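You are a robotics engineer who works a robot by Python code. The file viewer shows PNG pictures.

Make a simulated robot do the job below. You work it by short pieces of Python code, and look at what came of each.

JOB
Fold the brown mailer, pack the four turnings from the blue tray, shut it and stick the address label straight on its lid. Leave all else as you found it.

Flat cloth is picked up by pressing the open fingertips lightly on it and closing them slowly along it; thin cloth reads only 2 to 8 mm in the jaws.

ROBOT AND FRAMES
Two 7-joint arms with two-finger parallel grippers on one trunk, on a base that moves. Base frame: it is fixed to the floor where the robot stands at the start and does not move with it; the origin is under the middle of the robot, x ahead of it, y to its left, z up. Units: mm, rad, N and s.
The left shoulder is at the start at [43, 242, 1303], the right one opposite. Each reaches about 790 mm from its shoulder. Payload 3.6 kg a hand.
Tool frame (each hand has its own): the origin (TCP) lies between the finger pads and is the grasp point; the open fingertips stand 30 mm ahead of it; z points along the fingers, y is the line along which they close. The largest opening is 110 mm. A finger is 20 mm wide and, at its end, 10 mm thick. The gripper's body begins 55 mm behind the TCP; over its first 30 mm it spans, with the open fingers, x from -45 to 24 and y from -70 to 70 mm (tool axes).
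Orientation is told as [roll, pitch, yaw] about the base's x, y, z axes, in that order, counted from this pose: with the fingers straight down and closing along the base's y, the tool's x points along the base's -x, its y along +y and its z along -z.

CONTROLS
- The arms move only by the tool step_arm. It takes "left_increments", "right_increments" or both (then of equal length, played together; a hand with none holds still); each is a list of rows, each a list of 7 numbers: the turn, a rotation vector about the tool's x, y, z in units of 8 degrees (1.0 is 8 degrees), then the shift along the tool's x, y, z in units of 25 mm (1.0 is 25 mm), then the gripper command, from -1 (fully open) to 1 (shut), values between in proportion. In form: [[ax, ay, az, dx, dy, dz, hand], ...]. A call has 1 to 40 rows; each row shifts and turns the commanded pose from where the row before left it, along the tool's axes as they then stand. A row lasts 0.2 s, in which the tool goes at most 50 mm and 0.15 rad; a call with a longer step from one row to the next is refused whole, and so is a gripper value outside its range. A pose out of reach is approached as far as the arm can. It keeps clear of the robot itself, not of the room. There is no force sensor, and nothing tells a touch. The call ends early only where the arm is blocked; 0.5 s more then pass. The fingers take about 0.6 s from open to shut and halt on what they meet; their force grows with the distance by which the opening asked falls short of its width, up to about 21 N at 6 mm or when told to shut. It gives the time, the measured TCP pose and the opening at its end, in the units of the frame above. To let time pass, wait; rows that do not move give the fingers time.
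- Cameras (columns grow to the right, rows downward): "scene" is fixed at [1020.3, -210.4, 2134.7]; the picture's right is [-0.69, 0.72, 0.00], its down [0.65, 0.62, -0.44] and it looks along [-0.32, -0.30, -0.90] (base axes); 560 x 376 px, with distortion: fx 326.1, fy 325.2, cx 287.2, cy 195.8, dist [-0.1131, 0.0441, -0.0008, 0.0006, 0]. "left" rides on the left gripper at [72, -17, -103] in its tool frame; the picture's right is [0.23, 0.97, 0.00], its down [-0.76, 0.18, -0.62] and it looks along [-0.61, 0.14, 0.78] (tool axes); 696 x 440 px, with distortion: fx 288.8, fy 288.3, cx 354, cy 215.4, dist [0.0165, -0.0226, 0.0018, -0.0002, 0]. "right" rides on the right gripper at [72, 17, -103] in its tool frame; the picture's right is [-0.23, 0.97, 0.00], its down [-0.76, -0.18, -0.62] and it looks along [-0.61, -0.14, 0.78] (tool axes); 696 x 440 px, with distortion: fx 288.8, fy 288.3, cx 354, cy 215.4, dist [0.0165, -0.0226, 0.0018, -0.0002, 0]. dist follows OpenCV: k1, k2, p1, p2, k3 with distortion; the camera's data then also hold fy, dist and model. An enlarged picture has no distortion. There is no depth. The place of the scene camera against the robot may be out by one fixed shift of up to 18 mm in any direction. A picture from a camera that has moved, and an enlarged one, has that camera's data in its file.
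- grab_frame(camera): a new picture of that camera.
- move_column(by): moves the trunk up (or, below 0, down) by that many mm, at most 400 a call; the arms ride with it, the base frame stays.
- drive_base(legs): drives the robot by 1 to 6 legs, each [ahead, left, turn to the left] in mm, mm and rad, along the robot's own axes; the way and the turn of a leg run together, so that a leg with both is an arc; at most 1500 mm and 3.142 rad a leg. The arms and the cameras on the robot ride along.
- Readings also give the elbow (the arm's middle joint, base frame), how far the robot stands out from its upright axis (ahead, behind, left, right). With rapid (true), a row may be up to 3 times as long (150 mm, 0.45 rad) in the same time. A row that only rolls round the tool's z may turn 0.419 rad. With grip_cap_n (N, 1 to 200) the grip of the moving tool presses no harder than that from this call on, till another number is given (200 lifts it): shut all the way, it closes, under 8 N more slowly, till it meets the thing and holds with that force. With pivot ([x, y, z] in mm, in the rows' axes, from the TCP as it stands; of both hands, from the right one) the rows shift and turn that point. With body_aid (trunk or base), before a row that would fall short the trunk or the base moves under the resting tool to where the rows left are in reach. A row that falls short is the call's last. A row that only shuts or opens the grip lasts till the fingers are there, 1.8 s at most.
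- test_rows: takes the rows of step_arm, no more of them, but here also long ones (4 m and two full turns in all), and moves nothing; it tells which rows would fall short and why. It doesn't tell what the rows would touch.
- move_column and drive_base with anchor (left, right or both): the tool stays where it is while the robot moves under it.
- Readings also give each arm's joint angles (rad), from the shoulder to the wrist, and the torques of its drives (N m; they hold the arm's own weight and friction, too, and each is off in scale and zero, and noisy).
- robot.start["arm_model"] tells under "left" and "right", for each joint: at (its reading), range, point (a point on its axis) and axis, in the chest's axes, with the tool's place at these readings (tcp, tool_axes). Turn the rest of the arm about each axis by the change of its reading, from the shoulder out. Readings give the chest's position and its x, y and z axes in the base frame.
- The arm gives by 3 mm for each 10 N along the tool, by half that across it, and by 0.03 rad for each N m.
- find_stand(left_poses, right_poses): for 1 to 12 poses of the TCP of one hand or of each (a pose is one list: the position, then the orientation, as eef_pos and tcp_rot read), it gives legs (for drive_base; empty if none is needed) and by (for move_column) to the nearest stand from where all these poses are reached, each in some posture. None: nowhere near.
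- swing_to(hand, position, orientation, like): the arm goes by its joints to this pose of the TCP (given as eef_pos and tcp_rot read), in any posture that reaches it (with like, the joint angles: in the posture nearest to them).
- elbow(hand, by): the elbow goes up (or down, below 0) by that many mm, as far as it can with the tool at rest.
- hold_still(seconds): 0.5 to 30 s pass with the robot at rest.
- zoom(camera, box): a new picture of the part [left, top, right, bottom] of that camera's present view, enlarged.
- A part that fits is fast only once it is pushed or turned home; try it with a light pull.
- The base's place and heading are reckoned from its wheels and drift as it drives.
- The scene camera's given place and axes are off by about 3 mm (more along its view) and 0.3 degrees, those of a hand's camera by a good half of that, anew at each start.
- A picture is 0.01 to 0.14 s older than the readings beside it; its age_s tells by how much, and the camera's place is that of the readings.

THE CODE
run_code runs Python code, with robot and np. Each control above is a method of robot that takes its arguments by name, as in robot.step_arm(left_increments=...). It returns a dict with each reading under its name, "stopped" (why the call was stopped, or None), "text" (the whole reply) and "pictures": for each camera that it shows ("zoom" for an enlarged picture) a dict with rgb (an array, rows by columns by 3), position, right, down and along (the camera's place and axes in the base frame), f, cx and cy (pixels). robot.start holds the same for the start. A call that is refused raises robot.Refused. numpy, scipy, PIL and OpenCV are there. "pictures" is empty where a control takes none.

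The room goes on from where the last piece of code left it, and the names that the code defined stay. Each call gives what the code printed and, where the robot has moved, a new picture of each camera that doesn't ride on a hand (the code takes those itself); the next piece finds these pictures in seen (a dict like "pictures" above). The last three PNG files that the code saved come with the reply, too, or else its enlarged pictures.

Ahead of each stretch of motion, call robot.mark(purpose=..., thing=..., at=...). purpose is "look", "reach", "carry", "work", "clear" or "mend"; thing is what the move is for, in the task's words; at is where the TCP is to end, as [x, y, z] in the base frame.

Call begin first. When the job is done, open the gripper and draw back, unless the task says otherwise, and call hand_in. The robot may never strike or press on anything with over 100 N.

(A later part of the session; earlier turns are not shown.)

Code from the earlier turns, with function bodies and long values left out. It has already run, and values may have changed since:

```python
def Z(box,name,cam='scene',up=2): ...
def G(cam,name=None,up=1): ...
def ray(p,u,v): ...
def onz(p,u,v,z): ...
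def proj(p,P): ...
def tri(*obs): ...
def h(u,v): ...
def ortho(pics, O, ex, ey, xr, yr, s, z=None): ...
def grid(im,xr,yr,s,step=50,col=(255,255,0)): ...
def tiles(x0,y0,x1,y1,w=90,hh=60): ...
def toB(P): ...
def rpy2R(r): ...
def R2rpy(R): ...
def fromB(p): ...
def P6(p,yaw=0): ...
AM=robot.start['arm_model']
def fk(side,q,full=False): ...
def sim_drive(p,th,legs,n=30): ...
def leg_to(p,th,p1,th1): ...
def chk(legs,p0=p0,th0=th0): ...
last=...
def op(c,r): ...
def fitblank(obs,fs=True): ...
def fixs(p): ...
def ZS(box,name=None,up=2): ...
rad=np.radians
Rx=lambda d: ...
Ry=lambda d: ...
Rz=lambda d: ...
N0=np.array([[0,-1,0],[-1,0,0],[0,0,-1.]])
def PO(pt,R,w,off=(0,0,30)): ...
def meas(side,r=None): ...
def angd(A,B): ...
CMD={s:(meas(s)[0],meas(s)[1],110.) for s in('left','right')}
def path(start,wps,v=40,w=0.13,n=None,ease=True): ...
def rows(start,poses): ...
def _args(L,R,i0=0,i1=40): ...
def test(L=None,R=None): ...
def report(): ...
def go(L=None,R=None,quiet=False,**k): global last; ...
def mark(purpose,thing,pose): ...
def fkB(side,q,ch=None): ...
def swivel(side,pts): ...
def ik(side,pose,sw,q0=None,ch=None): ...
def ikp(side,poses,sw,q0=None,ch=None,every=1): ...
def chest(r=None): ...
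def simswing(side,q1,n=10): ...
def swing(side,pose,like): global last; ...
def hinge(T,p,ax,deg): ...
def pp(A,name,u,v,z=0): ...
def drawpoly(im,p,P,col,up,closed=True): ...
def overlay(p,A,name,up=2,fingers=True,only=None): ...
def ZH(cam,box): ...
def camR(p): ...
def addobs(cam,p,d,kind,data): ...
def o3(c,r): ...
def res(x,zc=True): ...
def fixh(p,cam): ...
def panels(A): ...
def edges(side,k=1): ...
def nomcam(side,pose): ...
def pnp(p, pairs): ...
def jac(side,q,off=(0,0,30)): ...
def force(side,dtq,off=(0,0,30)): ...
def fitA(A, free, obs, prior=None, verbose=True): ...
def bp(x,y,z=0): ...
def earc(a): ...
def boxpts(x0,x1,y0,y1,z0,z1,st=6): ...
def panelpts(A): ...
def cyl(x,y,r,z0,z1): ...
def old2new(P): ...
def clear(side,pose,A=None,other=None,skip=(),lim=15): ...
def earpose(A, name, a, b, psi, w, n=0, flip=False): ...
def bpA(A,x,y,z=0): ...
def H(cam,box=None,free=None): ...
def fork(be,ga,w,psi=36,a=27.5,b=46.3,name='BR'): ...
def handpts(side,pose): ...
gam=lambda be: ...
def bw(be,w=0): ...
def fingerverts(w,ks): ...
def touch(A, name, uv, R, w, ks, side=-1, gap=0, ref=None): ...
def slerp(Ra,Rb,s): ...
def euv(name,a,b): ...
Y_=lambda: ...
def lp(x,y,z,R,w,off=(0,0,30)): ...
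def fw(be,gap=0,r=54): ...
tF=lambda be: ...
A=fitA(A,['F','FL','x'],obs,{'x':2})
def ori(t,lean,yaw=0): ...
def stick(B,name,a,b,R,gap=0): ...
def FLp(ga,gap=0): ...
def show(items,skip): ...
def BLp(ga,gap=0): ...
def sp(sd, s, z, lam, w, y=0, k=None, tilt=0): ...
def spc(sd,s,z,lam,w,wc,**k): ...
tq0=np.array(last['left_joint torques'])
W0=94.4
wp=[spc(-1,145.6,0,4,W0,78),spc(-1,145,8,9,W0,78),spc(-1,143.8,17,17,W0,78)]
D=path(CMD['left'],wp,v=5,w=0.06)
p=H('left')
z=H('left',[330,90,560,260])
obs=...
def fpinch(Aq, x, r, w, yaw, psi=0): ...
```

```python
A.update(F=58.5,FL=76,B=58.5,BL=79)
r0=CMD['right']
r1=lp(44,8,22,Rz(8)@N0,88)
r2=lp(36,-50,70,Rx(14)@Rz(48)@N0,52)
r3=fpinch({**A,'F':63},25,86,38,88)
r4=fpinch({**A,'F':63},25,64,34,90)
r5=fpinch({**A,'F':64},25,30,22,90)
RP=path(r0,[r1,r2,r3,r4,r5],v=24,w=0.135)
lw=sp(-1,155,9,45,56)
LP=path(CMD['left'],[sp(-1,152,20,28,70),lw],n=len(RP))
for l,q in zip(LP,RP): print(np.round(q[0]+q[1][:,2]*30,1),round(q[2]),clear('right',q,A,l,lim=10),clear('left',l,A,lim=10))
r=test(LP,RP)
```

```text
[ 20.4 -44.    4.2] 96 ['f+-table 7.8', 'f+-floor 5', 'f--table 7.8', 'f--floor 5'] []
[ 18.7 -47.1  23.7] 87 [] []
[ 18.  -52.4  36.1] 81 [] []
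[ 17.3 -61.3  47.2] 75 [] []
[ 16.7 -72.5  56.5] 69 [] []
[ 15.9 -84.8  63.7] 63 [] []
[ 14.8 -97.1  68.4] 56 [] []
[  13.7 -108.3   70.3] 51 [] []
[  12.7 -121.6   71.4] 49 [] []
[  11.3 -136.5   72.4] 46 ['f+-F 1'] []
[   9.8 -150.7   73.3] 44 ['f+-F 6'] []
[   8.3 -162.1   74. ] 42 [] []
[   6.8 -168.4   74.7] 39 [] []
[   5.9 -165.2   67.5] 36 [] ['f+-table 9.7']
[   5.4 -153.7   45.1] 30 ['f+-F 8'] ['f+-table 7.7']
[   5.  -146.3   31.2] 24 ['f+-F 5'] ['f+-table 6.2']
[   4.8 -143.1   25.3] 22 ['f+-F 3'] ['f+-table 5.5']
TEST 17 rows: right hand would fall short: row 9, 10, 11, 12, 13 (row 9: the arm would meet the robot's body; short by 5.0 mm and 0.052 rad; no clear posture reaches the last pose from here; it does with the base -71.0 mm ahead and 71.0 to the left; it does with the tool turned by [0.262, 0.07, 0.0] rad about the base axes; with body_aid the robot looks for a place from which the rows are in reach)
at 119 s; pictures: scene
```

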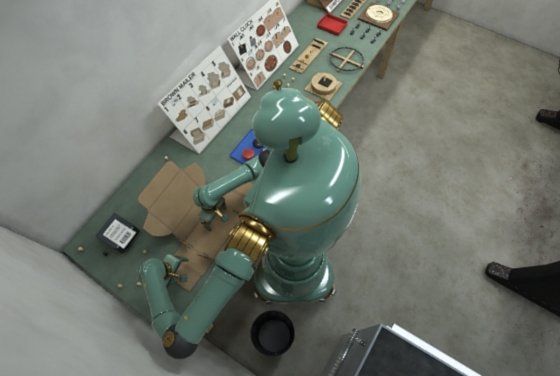

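```python
A0=dict(A)
def FRp(ga,gap=0,yaw=0,tl=(42,28,20),lean=14):
    B={**A,'F':float(np.interp(ga,[0,40,100,145],[64,69,64,58])),'FR':ga}
    return stick(B,'FR',float(np.interp(ga,[0,145],[50,48])),float(np.interp(ga,[0,90],[27,22])),ori(float(np.interp(ga,[0,60,145],tl)),lean,yaw),gap),B
def tq(L=None,R=None):
    kw,_=_args(L,R);t=robot.test_rows(**kw)['text'];return t[:230]
for dy in(45,60,75,90):
    A.update(y=A0['y']+dy,x=A0['x']+12)
    r2=lp(36,-40,72,Rx(12)@Rz(55)@N0,52);r3=fpinch({**A,'F':65},25,84,38,88);r5=fpinch({**A,'F':65},25,30,22,90)
    print(dy,'pinch',tq(None,[lp(44,20,40,N0,80),r2,r3,r5]))
    for yaw in(0,90):
        print('   FR',yaw,tq(None,[lp(44,20,90,N0,80),lp(160,-60,100,Rz(yaw)@N0,0)]+[FRp(g,yaw=yaw)[0] for g in(0,40,90,145)]))
A.update(A0)
```

```text
45 pinch right hand would fall short: row 3, 4 (row 3: the arm would meet the robot's body; short by 26.0 mm and 0.209 rad; another posture of the arm reaches the last pose; with body_aid the robot looks for a place from which the rows are
   FR 0 right hand would fall short: row 3, 4 (row 3: the arm would meet the robot's body; short by 69.0 mm and 0.489 rad; another posture of the arm reaches the last pose; with body_aid the robot looks for a place from which the rows are
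   FR 90 right hand would fall short: row 3, 4 (row 3: the arm would meet the robot's body; short by 69.0 mm and 0.489 rad; another posture of the arm reaches the last pose; with body_aid the robot looks for a place from which the rows are
60 pinch right hand would fall short: row 3 (row 3: the arm would meet the robot's body; short by 15.0 mm and 0.122 rad; another posture of the arm reaches the last pose; with body_aid the robot looks for a place from which the rows are in
   FR 0 right hand would fall short: row 3, 4 (row 3: the arm would meet the robot's body; short by 59.0 mm and 0.419 rad; another posture of the arm reaches the last pose; with body_aid the robot looks for a place from which the rows are
   FR 90 right hand would fall short: row 3, 4 (row 3: the arm would meet the robot's body; short by 59.0 mm and 0.419 rad; another posture of the arm reaches the last pose; with body_aid the robot looks for a place from which the rows are
75 pinch right hand would fall short: row 3 (row 3: the arm would meet the robot's body; short by 5.0 mm and 0.035 rad; another posture of the arm reaches the last pose; with body_aid the robot looks for a place from which the rows are in 
   FR 0 right hand would fall short: row 3, 4 (row 3: the arm would meet the robot's body; short by 49.0 mm and 0.349 rad; another posture of the arm reaches the last pose; with body_aid the robot looks for a place from which the rows are
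   FR 90 right hand would fall short: row 3, 4 (row 3: the arm would meet the robot's body; short by 50.0 mm and 0.367 rad; another posture of the arm reaches the last pose; with body_aid the robot looks for a place from which the rows are
90 pinch every row is in reach
   FR 0 right hand would fall short: row 3, 4 (row 3: the arm would meet the robot's body; short by 35.0 mm and 0.244 rad; another posture of the arm reaches the last pose; with body_aid the robot looks for a place from which the rows are
   FR 90 right hand would fall short: row 3, 4 (row 3: the arm would meet the robot's body; short by 36.0 mm and 0.244 rad; another posture of the arm reaches the last pose; with body_aid the robot looks for a place from which the rows are
at 119 s; pictures: scene
```

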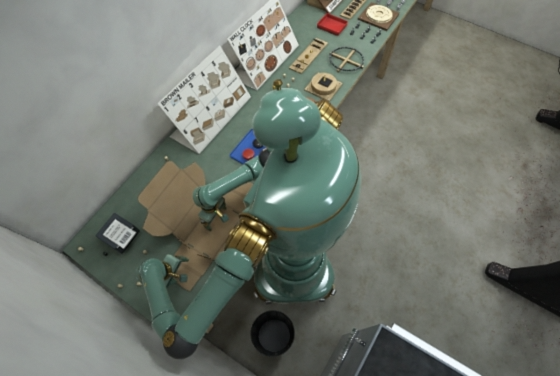

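```python
def fpinch(Aq,x,r,w,yaw,psi=0,n=0):
    T=panels(Aq)['F'][0];Rl=Rx(90)@Ry(psi)@Rz(yaw)@N0
    return PO((T@np.array([x,-74.4-r,-1.25+n,1]))[:3],T[:3,:3]@Rl,w)
for dy in(0,30,55):
  A.update(y=A0['y']+dy,x=A0['x']+dy/5)
  for Fp in(72,77):
    r2=lp(36,-40,76,Rx(6)@Rz(60)@N0,56);r3=fpinch({**A,'F':Fp},22,74,56,88,n=-16);r5=fpinch({**A,'F':Fp},22,30,40,90,n=-8)
    print(dy,Fp,'pinch',tq(None,[lp(44,20,40,N0,80),r2,r3,r5]))
  B={**A,'F':88}
  for yaw in(0,90):
    print('   FR',yaw,tq(None,[lp(44,20,90,N0,80),lp(160,-60,100,Rz(yaw)@N0,0)]+[stick({**B,'FR':g},'FR',50,28,ori(4,12,yaw)) for g in(0,40,90,145)]))
A.update(A0)
```

```text
0 72 pinch right hand would fall short: row 3, 4 (row 3: the arm would meet the robot's body; short by 38.0 mm and 0.262 rad; the last pose is in reach with the trunk moved by 50.0 mm; with body_aid the robot looks for a place from which the
0 77 pinch right hand would fall short: row 3 (row 3: the arm would meet the robot's body; short by 24.0 mm and 0.157 rad; another posture of the arm reaches the last pose; with body_aid the robot looks for a place from which the rows are in
   FR 0 right hand would fall short: row 2, 3 (row 2: the arm would meet the robot's body; short by 26.0 mm and 0.0 rad; another posture of the arm reaches the last pose; with body_aid the robot looks for a place from which the rows are i
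   FR 90 right hand would fall short: row 3 (row 3: the arm would meet the robot's body; short by 38.0 mm and 0.105 rad; another posture of the arm reaches the last pose; with body_aid the robot looks for a place from which the rows are in
30 72 pinch right hand would fall short: row 3 (row 3: the arm would meet the robot's body; short by 19.0 mm and 0.122 rad; another posture of the arm reaches the last pose; with body_aid the robot looks for a place from which the rows are in
30 77 pinch every row is in reach
   FR 0 every row is in reach
   FR 90 every row is in reach
55 72 pinch every row is in reach
55 77 pinch every row is in reach
   FR 0 every row is in reach
   FR 90 every row is in reach
at 119 s; pictures: scene
```

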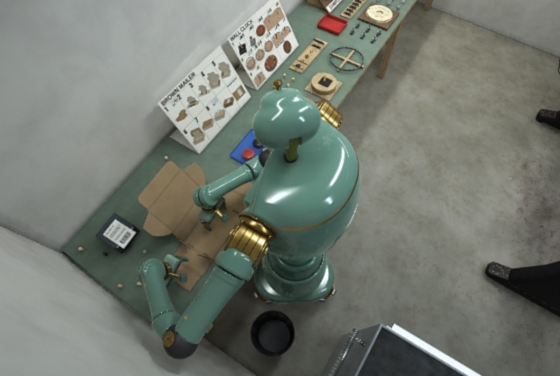

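```python
A.update(A0)
r0=CMD['right']
ra=lp(42,22,5,N0,100);rb=lp(30,60,5,N0,100);rc=lp(30,68,5,N0,100)
A.update(y=A0['y']+60,x=A0['x']+10)
rd=lp(30,68,5,N0,100)
RP1=path(r0,[ra,rb,rc,rd],v=16)
r1=lp(30,44,26,Rz(10)@N0,92)
r2=lp(28,-40,80,Rx(8)@Rz(66)@N0,60);r3=fpinch({**A,'F':72},22,80,54,88,n=-14);r4=fpinch({**A,'F':72},22,62,50,90,n=-13);r5=fpinch({**A,'F':72},22,30,40,90,n=-10)
RP2=path(rd,[r1,r2,r3,r4,r5],v=24,w=0.135)
lw=sp(-1,157,10,38,60)
LP=path(CMD['left'],[sp(-1,160,22,24,74,y=-40),lw],n=len(RP1)+4)
for q in RP2: print(np.round(q[0]+q[1][:,2]*30,1),round(q[2]),clear('right',q,A,lw,lim=10))
print(clear('left',lw,A,lim=25))
print(len(RP1),len(RP2));r=test(LP+[LP[-1]]*(len(RP2)-4),RP1+RP2)
A1=dict(A);A.update(A0)
```

```text
[12.2 63.3 13.4] 97 ['f--B 8']
[13.1 46.8 27.3] 91 []
[13.8 34.2 37.8] 87 []
[14.4 23.6 48. ] 83 []
[14.9 14.  57.3] 79 []
[15.3  4.8 65.6] 75 []
[15.5 -4.9 72.3] 70 []
[ 15.6 -15.8  77.1] 66 []
[ 15.5 -28.8  79.7] 62 []
[ 15.3 -46.4  79.8] 59 []
[ 14.8 -74.5  78.2] 57 []
[  13.9 -100.    74.6] 55 []
[  13.1 -107.6   68.1] 53 []
[ 12.6 -98.2  45. ] 47 []
[ 12.3 -91.8  30.1] 42 []
[ 12.1 -88.9  23.8] 40 []
['f+-table 7.4', 'f+-IL 14']
10 16
TEST 26 rows: every row is in reach
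at 119 s; pictures: scene
```

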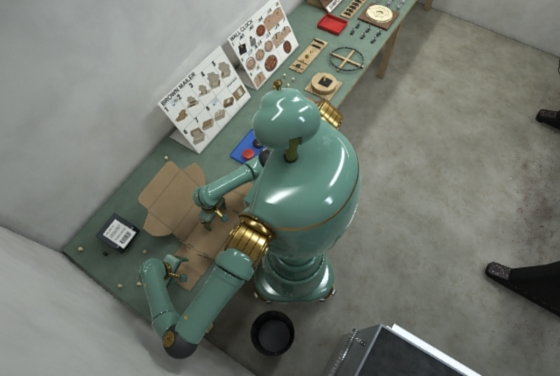

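```python
A.update(A1)
lw0=sp(-1,160,18,38,60)
LP=path(CMD['left'],[sp(-1,160,24,24,74,y=-40),lw0],n=len(RP1))
mark('mend','mailer blank (slide back from the bench edge, after the side slipped off the finger)',RP1[-1])
go(LP,RP1,quiet=True,grip_cap_n=200)
z=ZS([130,150,260,290]);overlay(z,A,'z1.png')
p=H('left');overlay(p,A,'z2.png')
p2=H('right');overlay(p2,A,'z3.png');report()
```

```text
left tcp [-285.   -11.4   59.8] tip [-266.6  -10.5   36.2] err [-0.5 -0.3 -0.3] rot err [-0.   0.  -0.2] w 60.1 / 60.0 elbow [-372. -288.  308.]
   q [0.414, 1.143, -0.648, 1.381, 2.353, -1.539, 0.288] tq [8.68, 12.67, 5.58, 2.15, 0.58, 0.18, 0.11]
right tcp [10.2 72.  34.7] tip [10.3 72.   4.7] err [-1.5 -0.5 -0.3] rot err [-0.  -0.2 -0. ] w 100.3 / 100.0 elbow [250. -92. 250.]
   q [0.876, -0.326, -1.009, 0.841, 1.131, -1.904, 1.587] tq [12.81, -6.96, 2.81, 4.76, -0.01, 0.03, 0.0]
t 122.4 stopped None chest [ 150.1 -337.7  439.3]
at 122 s; pictures: scene, z1.png, z2.png, z3.png
```

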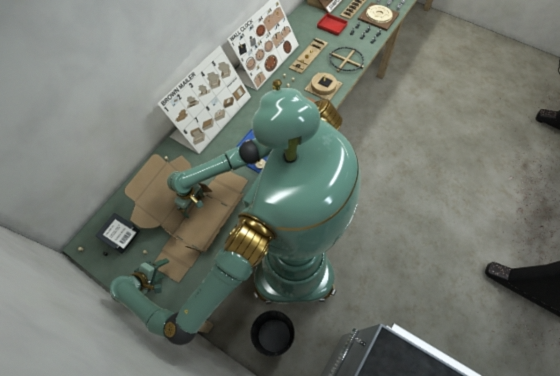

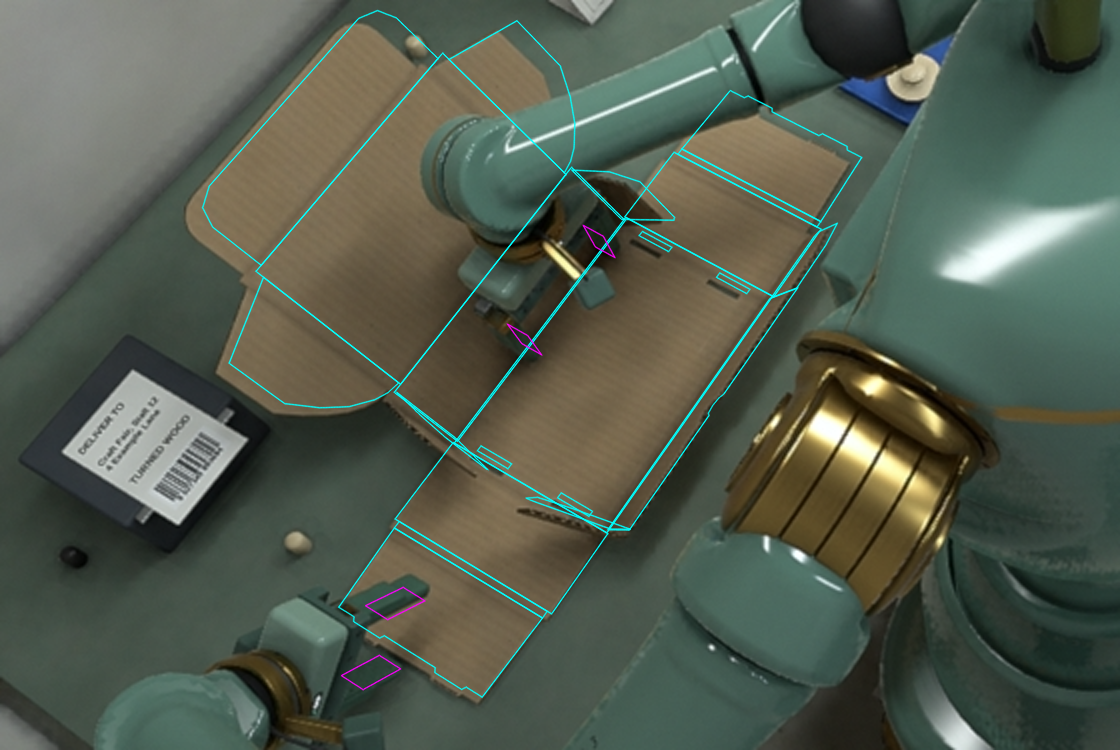

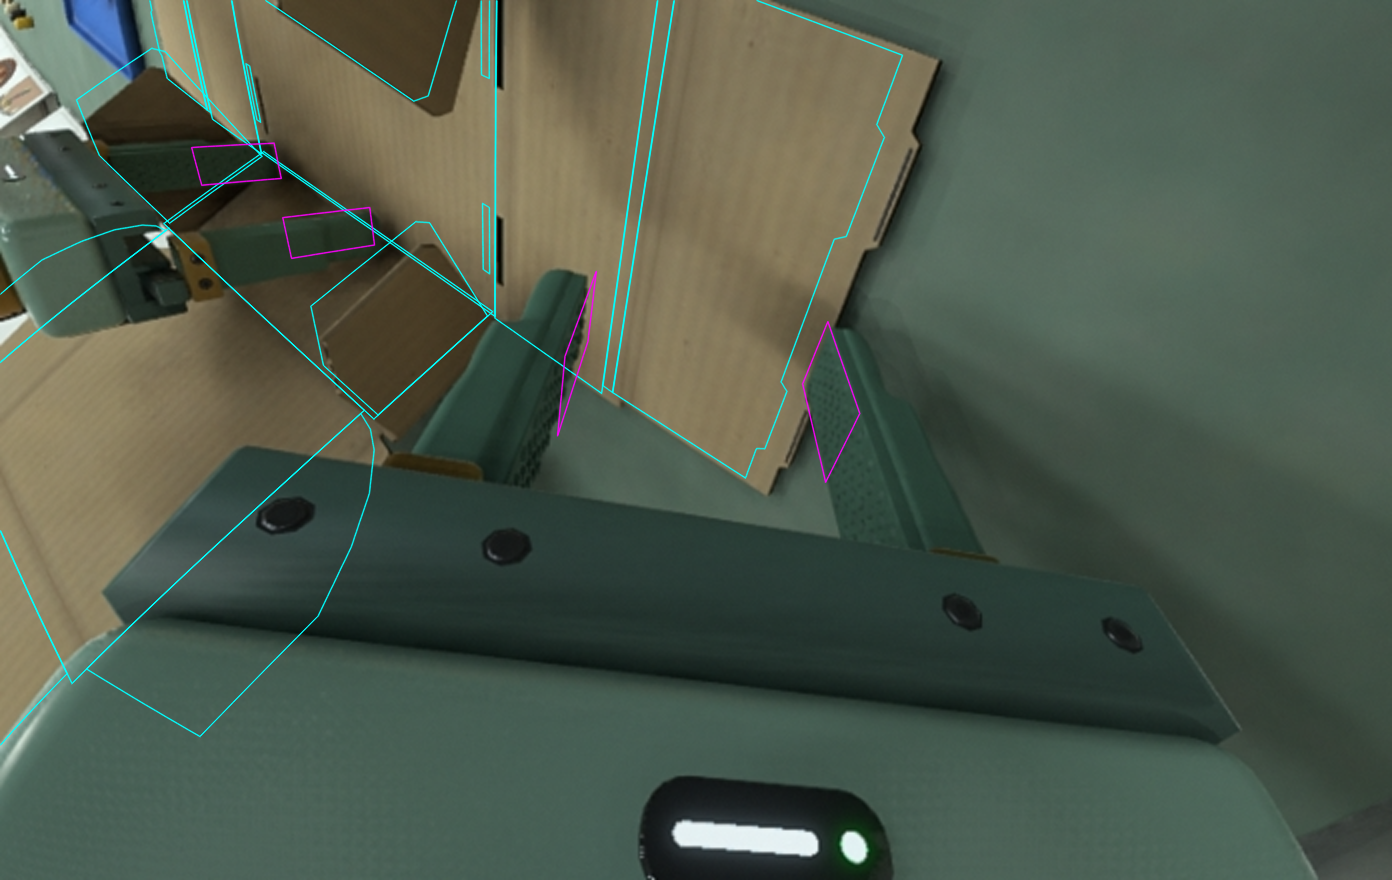

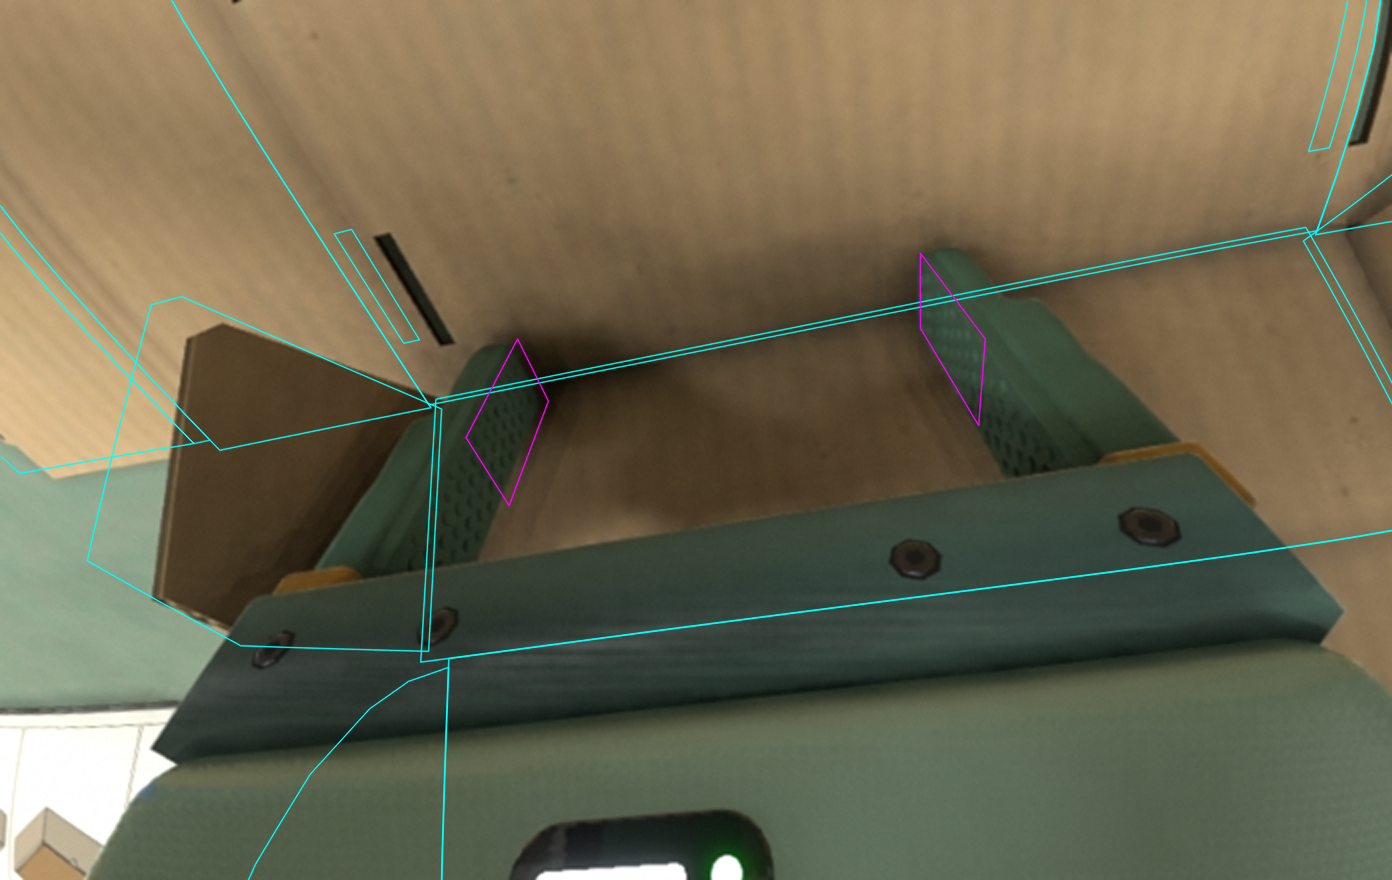

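```python
obs=[(p,h(939,61),'IL',(-260.5,-67.7)),(p,h(768,494),'IL',(-260.5,67.7)),(p,h(500,218),'floor',(-108.3,24)),(p,h(500,284),'floor',(-108.3,54)),(p,h(500,88),'floor',(-108.3,-24)),
(p2,h(382,236),'floor',(108.3,24)),(p2,h(447,344),'floor',(108.3,54)),(p2,h(1358,143),'floor',(-108.3,54)),(p2,h(53,478),'IR',(260.5,67.7)),
(p2,h(224,324),'BR',(176.5,76.7)),(p2,h(158,598),'BR',(180.7,126.3)),(p,h(436,116),'FL',(-176.5,-76.7)),(p,h(325,344),'BL',(-180.7,126.3)),(p,h(421,245),'BL',(-180.7,80.8))]
A=fitA(A,['x','y','yaw','B','BR','BL','F','FL'],obs,prior={'F':3})
z=ZS([130,150,260,290]);overlay(z,A,'z1.png')
```

```text
{'x': -24.1, 'y': 4.7, 'yaw': 3.5, 'B': 54.3, 'BR': 78.5, 'BL': 78.2, 'F': 62.0, 'FL': 83.8} res [-0.   1.1  0.   0.8 -0.1  0.1  0.3 -0.5  0.   0.3 -0.4  0.1 -0.  -0.2 -0.1 -0.8 -0.  -0.5 -0.7  0.2 -0.3 -0.2  1.   0.6  0.3 -0.4  0.2  0.2  0.4  0.3 -0.3  0.7  0.2  0.2 -1.4 -0.4  0.6 -1.  -0.3
 -0.6  0.5 -0.5]
at 122 s; pictures: z1.png
```

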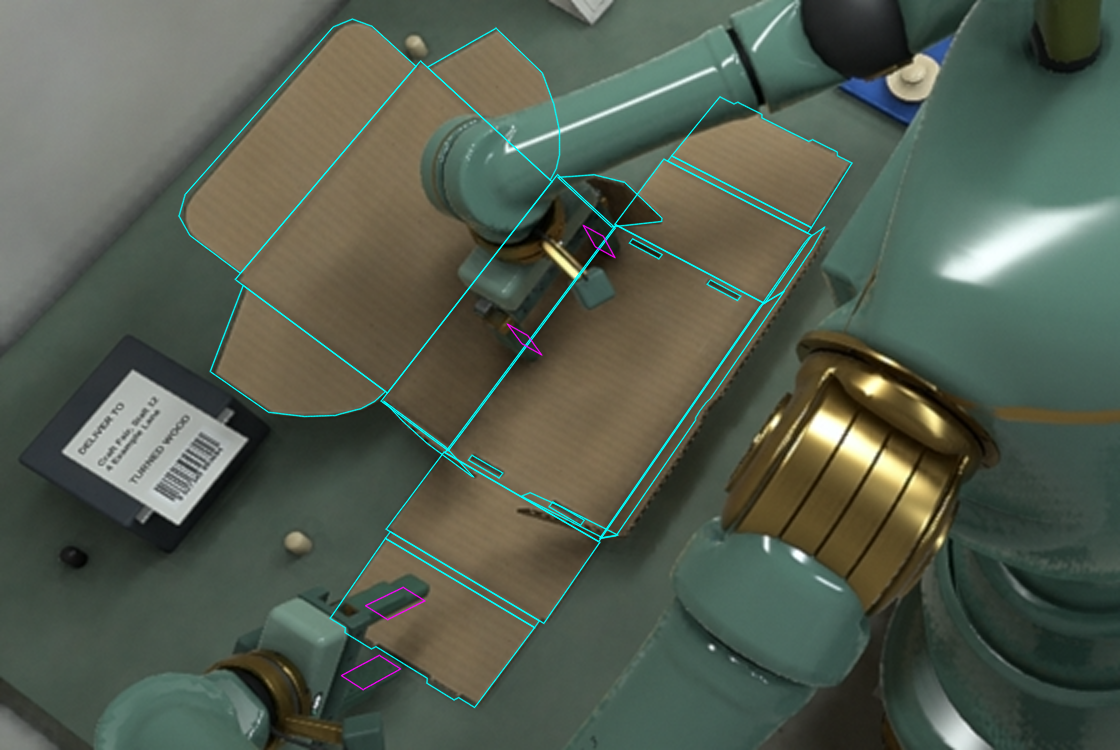

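```python
obs=[(z,h(626,536),'F',(-112,-144.3)),(z,h(518,510),'FL',(-180.7,-126.3)),(p,h(436,116),'FL',(-176.5,-76.7)),(z,h(700,430),'F',(-112,-144.3),(112,-144.3)),(z,h(800,292),'F',(-112,-144.3),(112,-144.3))]
A=fitA(A,['F','FL'],obs)
r0=CMD['right']
r1=lp(36,44,26,Rz(10)@N0,92)
r2=lp(32,-40,80,Rx(8)@Rz(66)@N0,64);r3=fpinch({**A,'F':71},26,78,60,88,n=-17);r4=fpinch({**A,'F':71},26,60,54,90,n=-15);r5=fpinch({**A,'F':71},26,30,42,90,n=-11)
RP2=path(r0,[r1,r2,r3,r4,r5],v=24,w=0.135)
lw=sp(-1,155,9,38,60)
LP=path(CMD['left'],[sp(-1,156,14,38,60),lw],n=6)
for q in RP2: print(np.round(q[0]+q[1][:,2]*30,1),round(q[2]),clear('right',q,A,lw,lim=12))
print(clear('left',lw,A,lim=25))
r=test(LP,RP2) if False else print(tq(LP,RP2))
```

```text
{'F': 56.8, 'FL': 73.9} res [-3.5  0.2 -0.3  4.1 -6.2 -2.4 -0.6 -3.5 -2.9 -1.2 -4.9]
[10.6 64.9 12.8] 97 ['f--B 10']
[ 9.2 50.6 26.2] 92 []
[ 9.4 39.1 36.1] 88 []
[ 9.7 29.  45.7] 85 []
[10.  19.8 54.8] 81 []
[10.2 10.9 62.9] 78 []
[10.4  1.7 69.9] 74 []
[10.5 -8.3 75.2] 71 []
[ 10.4 -19.8  78.7] 67 []
[ 10.2 -33.3  80. ] 64 []
[ 10.2 -54.1  79.2] 63 []
[  9.9 -81.3  76.4] 62 ['f+-F 11']
[   9.4 -103.3   71.6] 61 []
[   8.7 -108.5   63.8] 58 []
[  8.1 -97.9  42.7] 51 []
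[  7.7 -91.1  29. ] 45 []
[  7.5 -88.1  23.1] 42 []
['f+-table 6.4', 'f+-IL 12']
every row is in reach
at 122 s; pictures: scene
```

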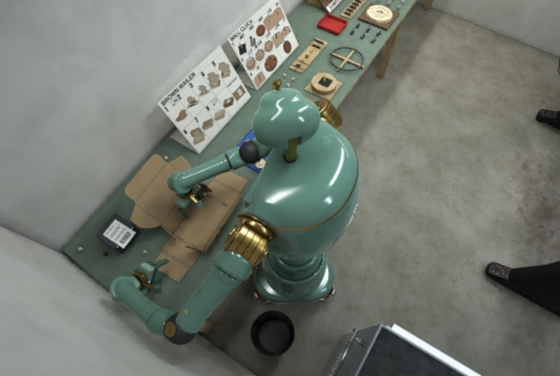

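```python
A.update(F=58,B=58,FL=76)
mark('reach','front wall of the mailer (to tip the blank)',RP2[-1])
go(LP,RP2)
z=ZS([130,150,260,290]);overlay(z,A,'z1.png')
p=H('left');overlay(p,A,'z2.png')
p2=H('right');overlay(p2,A,'z3.png')
```

```text
left tcp [-290.6  -13.1   50.6] tip [-272.2  -12.    27. ] err [-1.7 -1.9 -0.5] rot err [-0.   0.  -0.1] w 60.1 / 60.0 elbow [-371. -286.  306.]
   q [0.408, 1.126, -0.648, 1.34, 2.349, -1.539, 0.262] tq [9.23, 11.8, 5.34, 1.82, 0.54, 0.12, 0.08]
right tcp [  6.8 -98.9  51.5] tip [  6.3 -89.2  23.1] err [-1.3 -1.1 -0. ] rot err [-0.1 -0.2  0.3] w 42.7 / 42.0 elbow [ 295. -103.  210.]
   q [0.799, -0.166, -1.616, 1.634, 1.204, -2.208, 0.929] tq [7.6, -7.42, 4.85, 4.01, -0.35, -0.23, 0.01]
t 126.5 stopped None chest [ 150.  -337.9  439.6]
at 127 s; pictures: scene, z1.png, z2.png, z3.png
```

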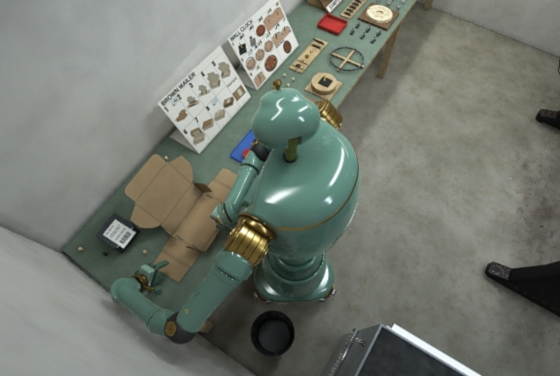

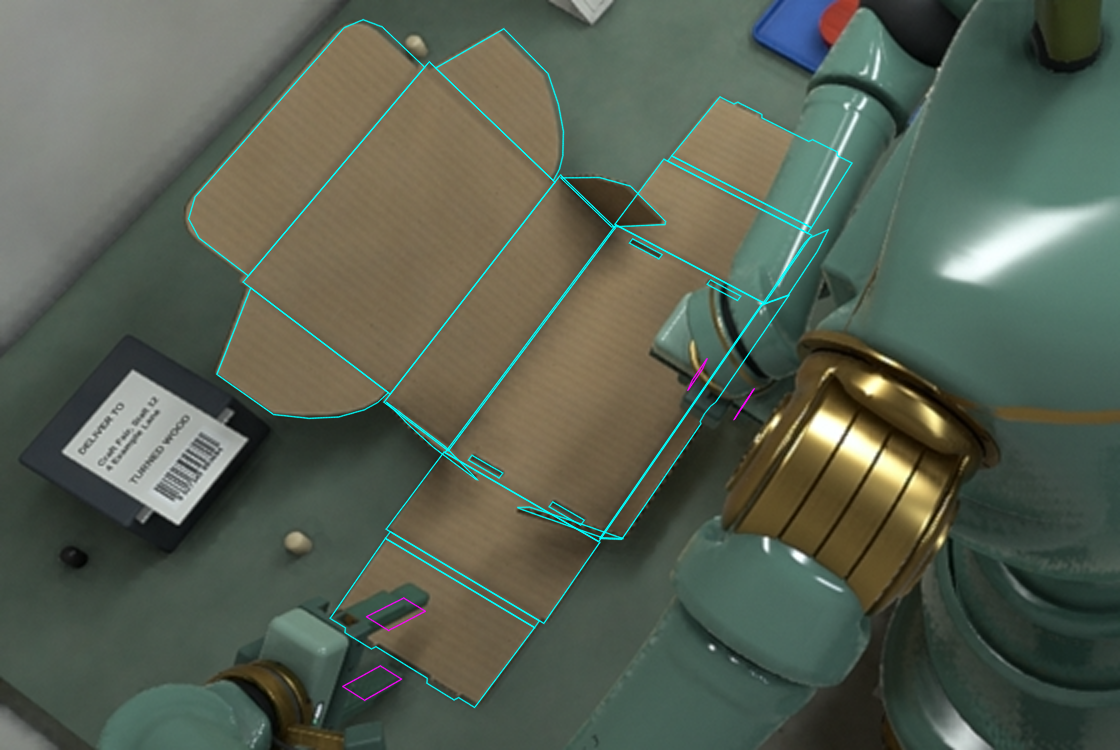

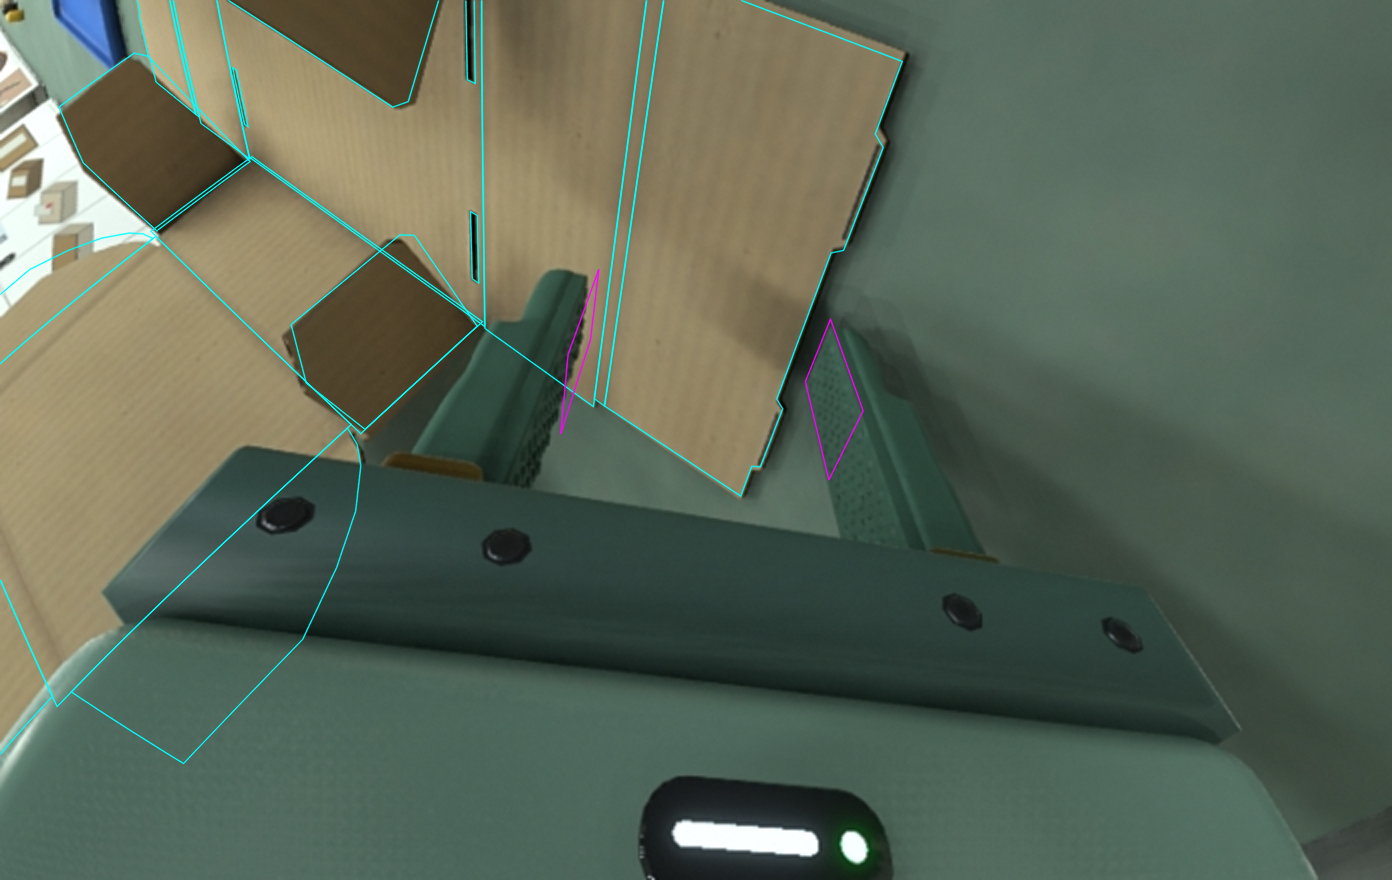

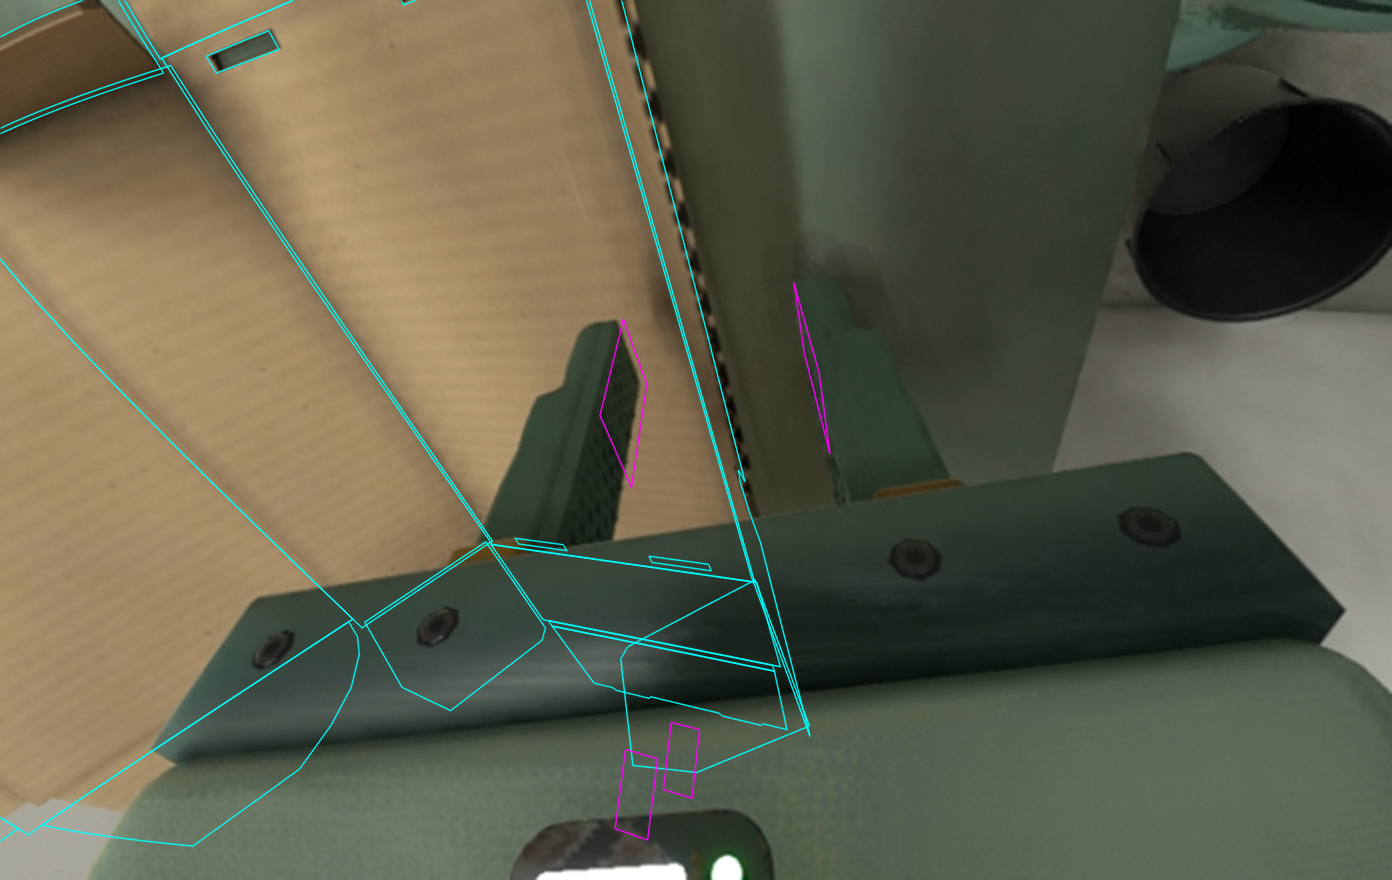

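```python
def tipped(q,tau,rho,sd):
    # pose q carried along when the blank is tipped about its back corner on the side opposite to sd
    c=bpA(A,-sd*115.4,74.4,-3.5);M=Y_()@Ry(-sd*rho)@Rx(-tau)@Y_().T
    return (c+M@(q[0]-c),M@q[1],q[2])
print(np.round(Ry(10)@[-1,0,0],2),np.round(Rx(-10)@[0,-1,0],2))
F_=lambda F,w,n=0: fpinch({**A,'F':F},26,30,w,90,n=n)
RC=[F_(71,26,-8),F_(71,12,-4),F_(71,0,-1),F_(71,0,0)]
up=tipped(F_(65,0),8,3.8,-1)
RU=path(RC[-1],[up],v=7,w=0.03)
e=tipped((bpA(A,-262.6,0,-2),N0,0),8,3.8,-1)[0];print('edge',np.round(e,1),len(RU))
print(tq(None,RC+[RC[-1]]+RU))
```

```text
[-0.98  0.    0.17] [ 0.   -0.98  0.17]
edge [-284.7  -10.    33.4] 6
every row is in reach
at 127 s; pictures: scene
```

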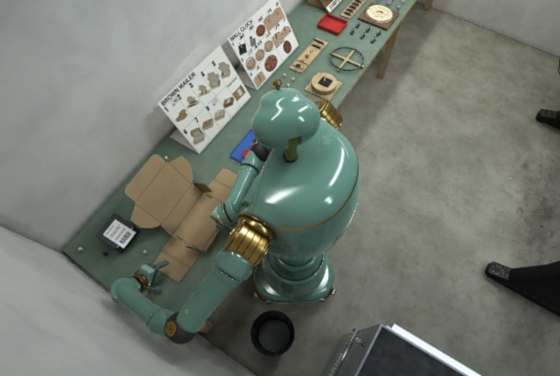

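```python
mark('work','front wall of the mailer (tip the blank)',up)
go(None,RC+[RC[-1]]+RU)
def tipA(A,tau,rho,sd,F):
    return {**A,'F':F,'tip':(tau,rho,sd)}
_panels0=panels
def panels(A):
    out=_panels0(A)
    if A.get('tip'):
        tau,rho,sd=A['tip'];c=bpA(A,-sd*115.4,74.4,-3.5);Yw=Rz(A['yaw']);M=Yw@Ry(-sd*rho)@Rx(-tau)@Yw.T
        X=np.eye(4);X[:3,:3]=M;X[:3,3]=c-M@c
        out={k:(X@T,pl) for k,(T,pl) in out.items()}
    return out
At=tipA(A,8,3.8,-1,65)
z=ZS([130,150,260,290]);overlay(z,At,'z1.png')
p=H('left');overlay(p,At,'z2.png')
p2=H('right');overlay(p2,At,'z3.png')
```

```text
left tcp [-290.5  -13.    50.6] tip [-272.  -12.   27.] err [-1.6 -1.8 -0.5] rot err [-0.   0.  -0.1] w 60.1 / 60.0 elbow [-371. -286.  306.]
   q [0.408, 1.126, -0.648, 1.34, 2.349, -1.539, 0.262] tq [9.17, 12.24, 5.36, 1.9, 0.53, 0.13, 0.09]
right tcp [ 12.5 -83.3  82.1] tip [ 10.2 -74.5  53.5] err [-0.3  0.2 -0.1] rot err [ 0.2 -0.2  0.2] w 2.5 / 0.0 elbow [311. -89. 218.]
   q [0.84, -0.112, -1.536, 1.735, 1.276, -2.225, 0.923] tq [8.32, -6.83, 5.4, 3.93, -0.23, 0.13, -0.01]
t 129.2 stopped None chest [ 150.1 -337.9  439.6]
at 129 s; pictures: scene, z1.png, z2.png, z3.png
```

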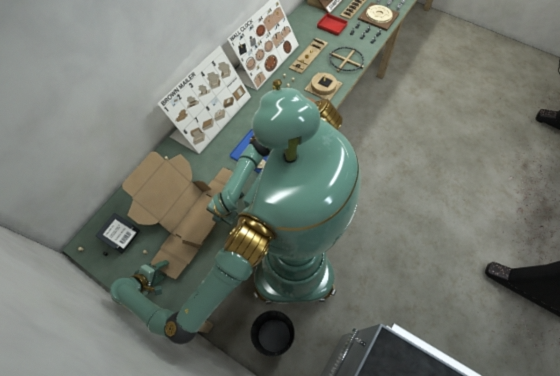

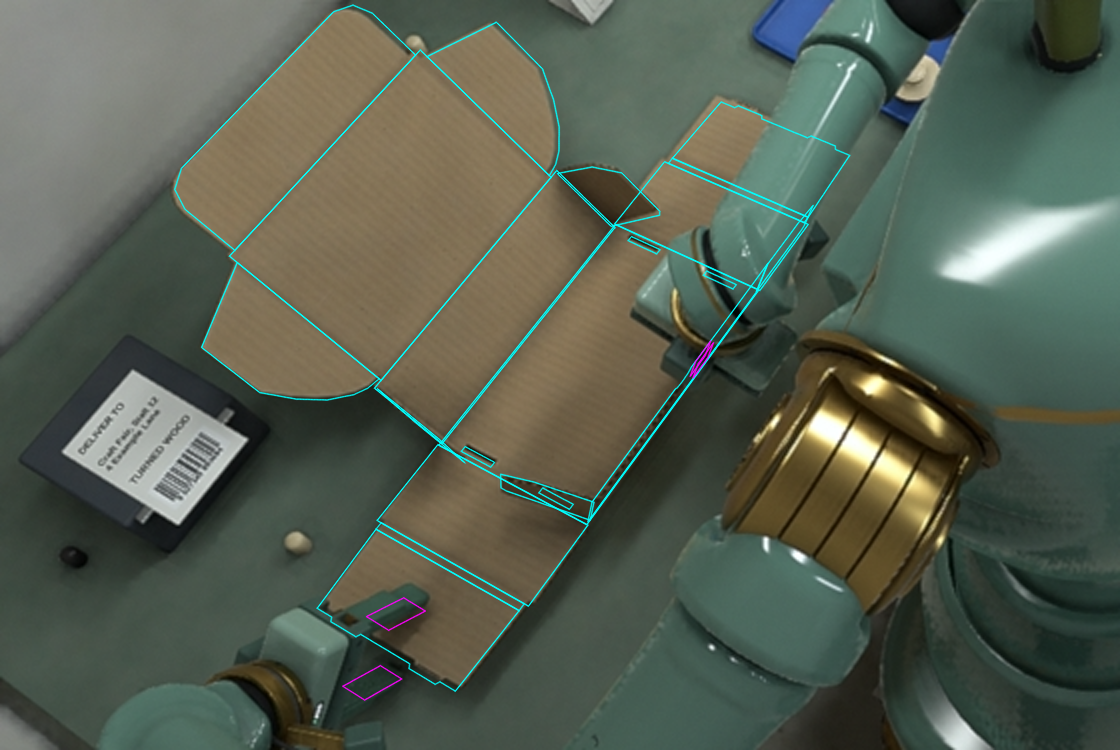

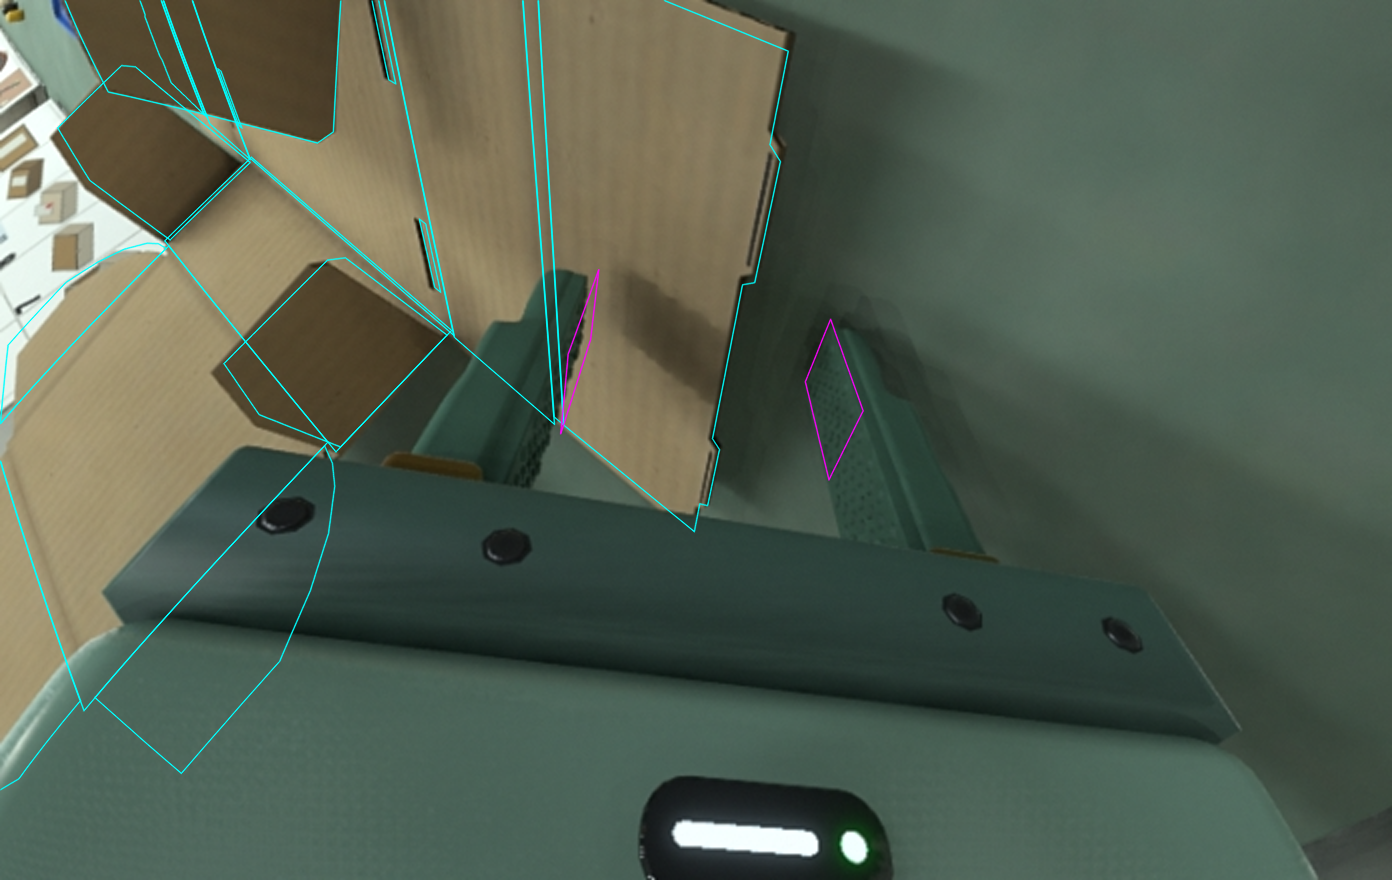

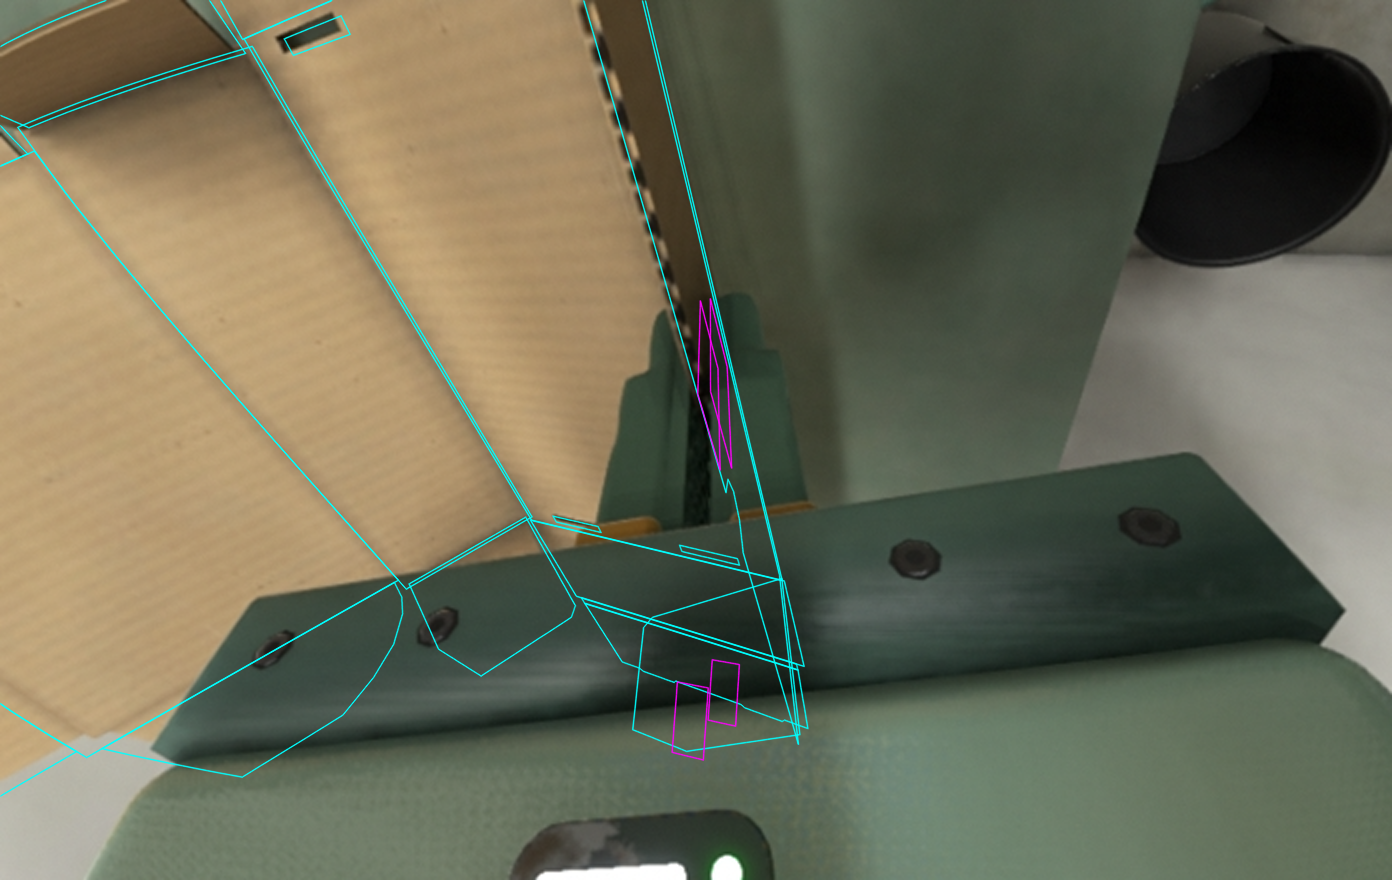

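```python
def chain(al,be,d=0):
    # (s,z) of the outer face of the inner panel, d short of its free edge
    e=lambda a:np.array([np.cos(rad(a)),np.sin(rad(a))])
    P=np.array([0,-0.4])+71.9*e(al)+5.9*e(al+be/2)+(69.4-d)*e(al+be)
    return P+2.5*e(al+be-90)
def raisep(sd,al,be,lam,w,d=30,gap=0):
    if al+be<90-lam: P=chain(al,be)-d*np.array([np.sin(rad(lam)),np.cos(rad(lam))])
    else: P=chain(al,be,d)
    P=P+gap*np.array([np.sin(rad(al+be)),-np.cos(rad(al+be))])
    return sp(sd,P[0],P[1],lam,w)
def SA(sd,al,be,**k):
    n='R' if sd>0 else 'L';return {**A,'S'+n:al,'T'+n:be/2,'I'+n:be/2,**k}
steps=[(11,10,40,60),(16,15,40,58),(22,19,39,56),(32,21,37,52),(45,22,35,50),(60,23,33,48),(75,24,31,48),(86,25,30,48),(95,27,30,48)]
LU=path(CMD['left'],[sp(-1,129,9,40,60)],v=12)
wp=[raisep(-1,*s_) for s_ in steps]
LR_=path(LU[-1],wp,v=14)
dn=F_(71,0);dn=(dn[0]+[0,0,-0.8],dn[1],0.)
RD=path(CMD['right'],[dn],n=5)
for s_,q in zip(steps,wp): print(s_,np.round(q[0]+q[1]@[0,q[2]/2,30],1),clear('left',q,SA(-1,s_[0],s_[1],F=71),dn,lim=12))
print(len(LU),len(LR_),tq(LU+LR_,[CMD['right']]*len(LU)+RD))
```

```text
(11, 10, 40, 60) [-261.7   -9.6   14.5] ['f+-table 11.7', 'f+-IL 1']
(16, 15, 40, 58) [-255.1   -9.2   32.4] ['f+-IL 1']
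(22, 19, 39, 56) [-246.    -8.6   49.9] ['f+-IL 1']
(32, 21, 37, 52) [-230.2   -7.7   71.6] ['f+-IL 1']
(45, 22, 35, 50) [-211.    -6.5   90.6] ['f+-IL 1']
(60, 23, 33, 48) [-184.3   -4.9  106.3] ['f+-IL 1']
(75, 24, 31, 48) [-154.5   -3.1  114.2] ['f+-IL 2']
(86, 25, 30, 48) [-131.7   -1.7  114.8] ['f+-IL 2']
(95, 27, 30, 48) [-112.5   -0.6  111.6] ['f+-IL 2']
5 17 every row is in reach
at 129 s; pictures: scene
```

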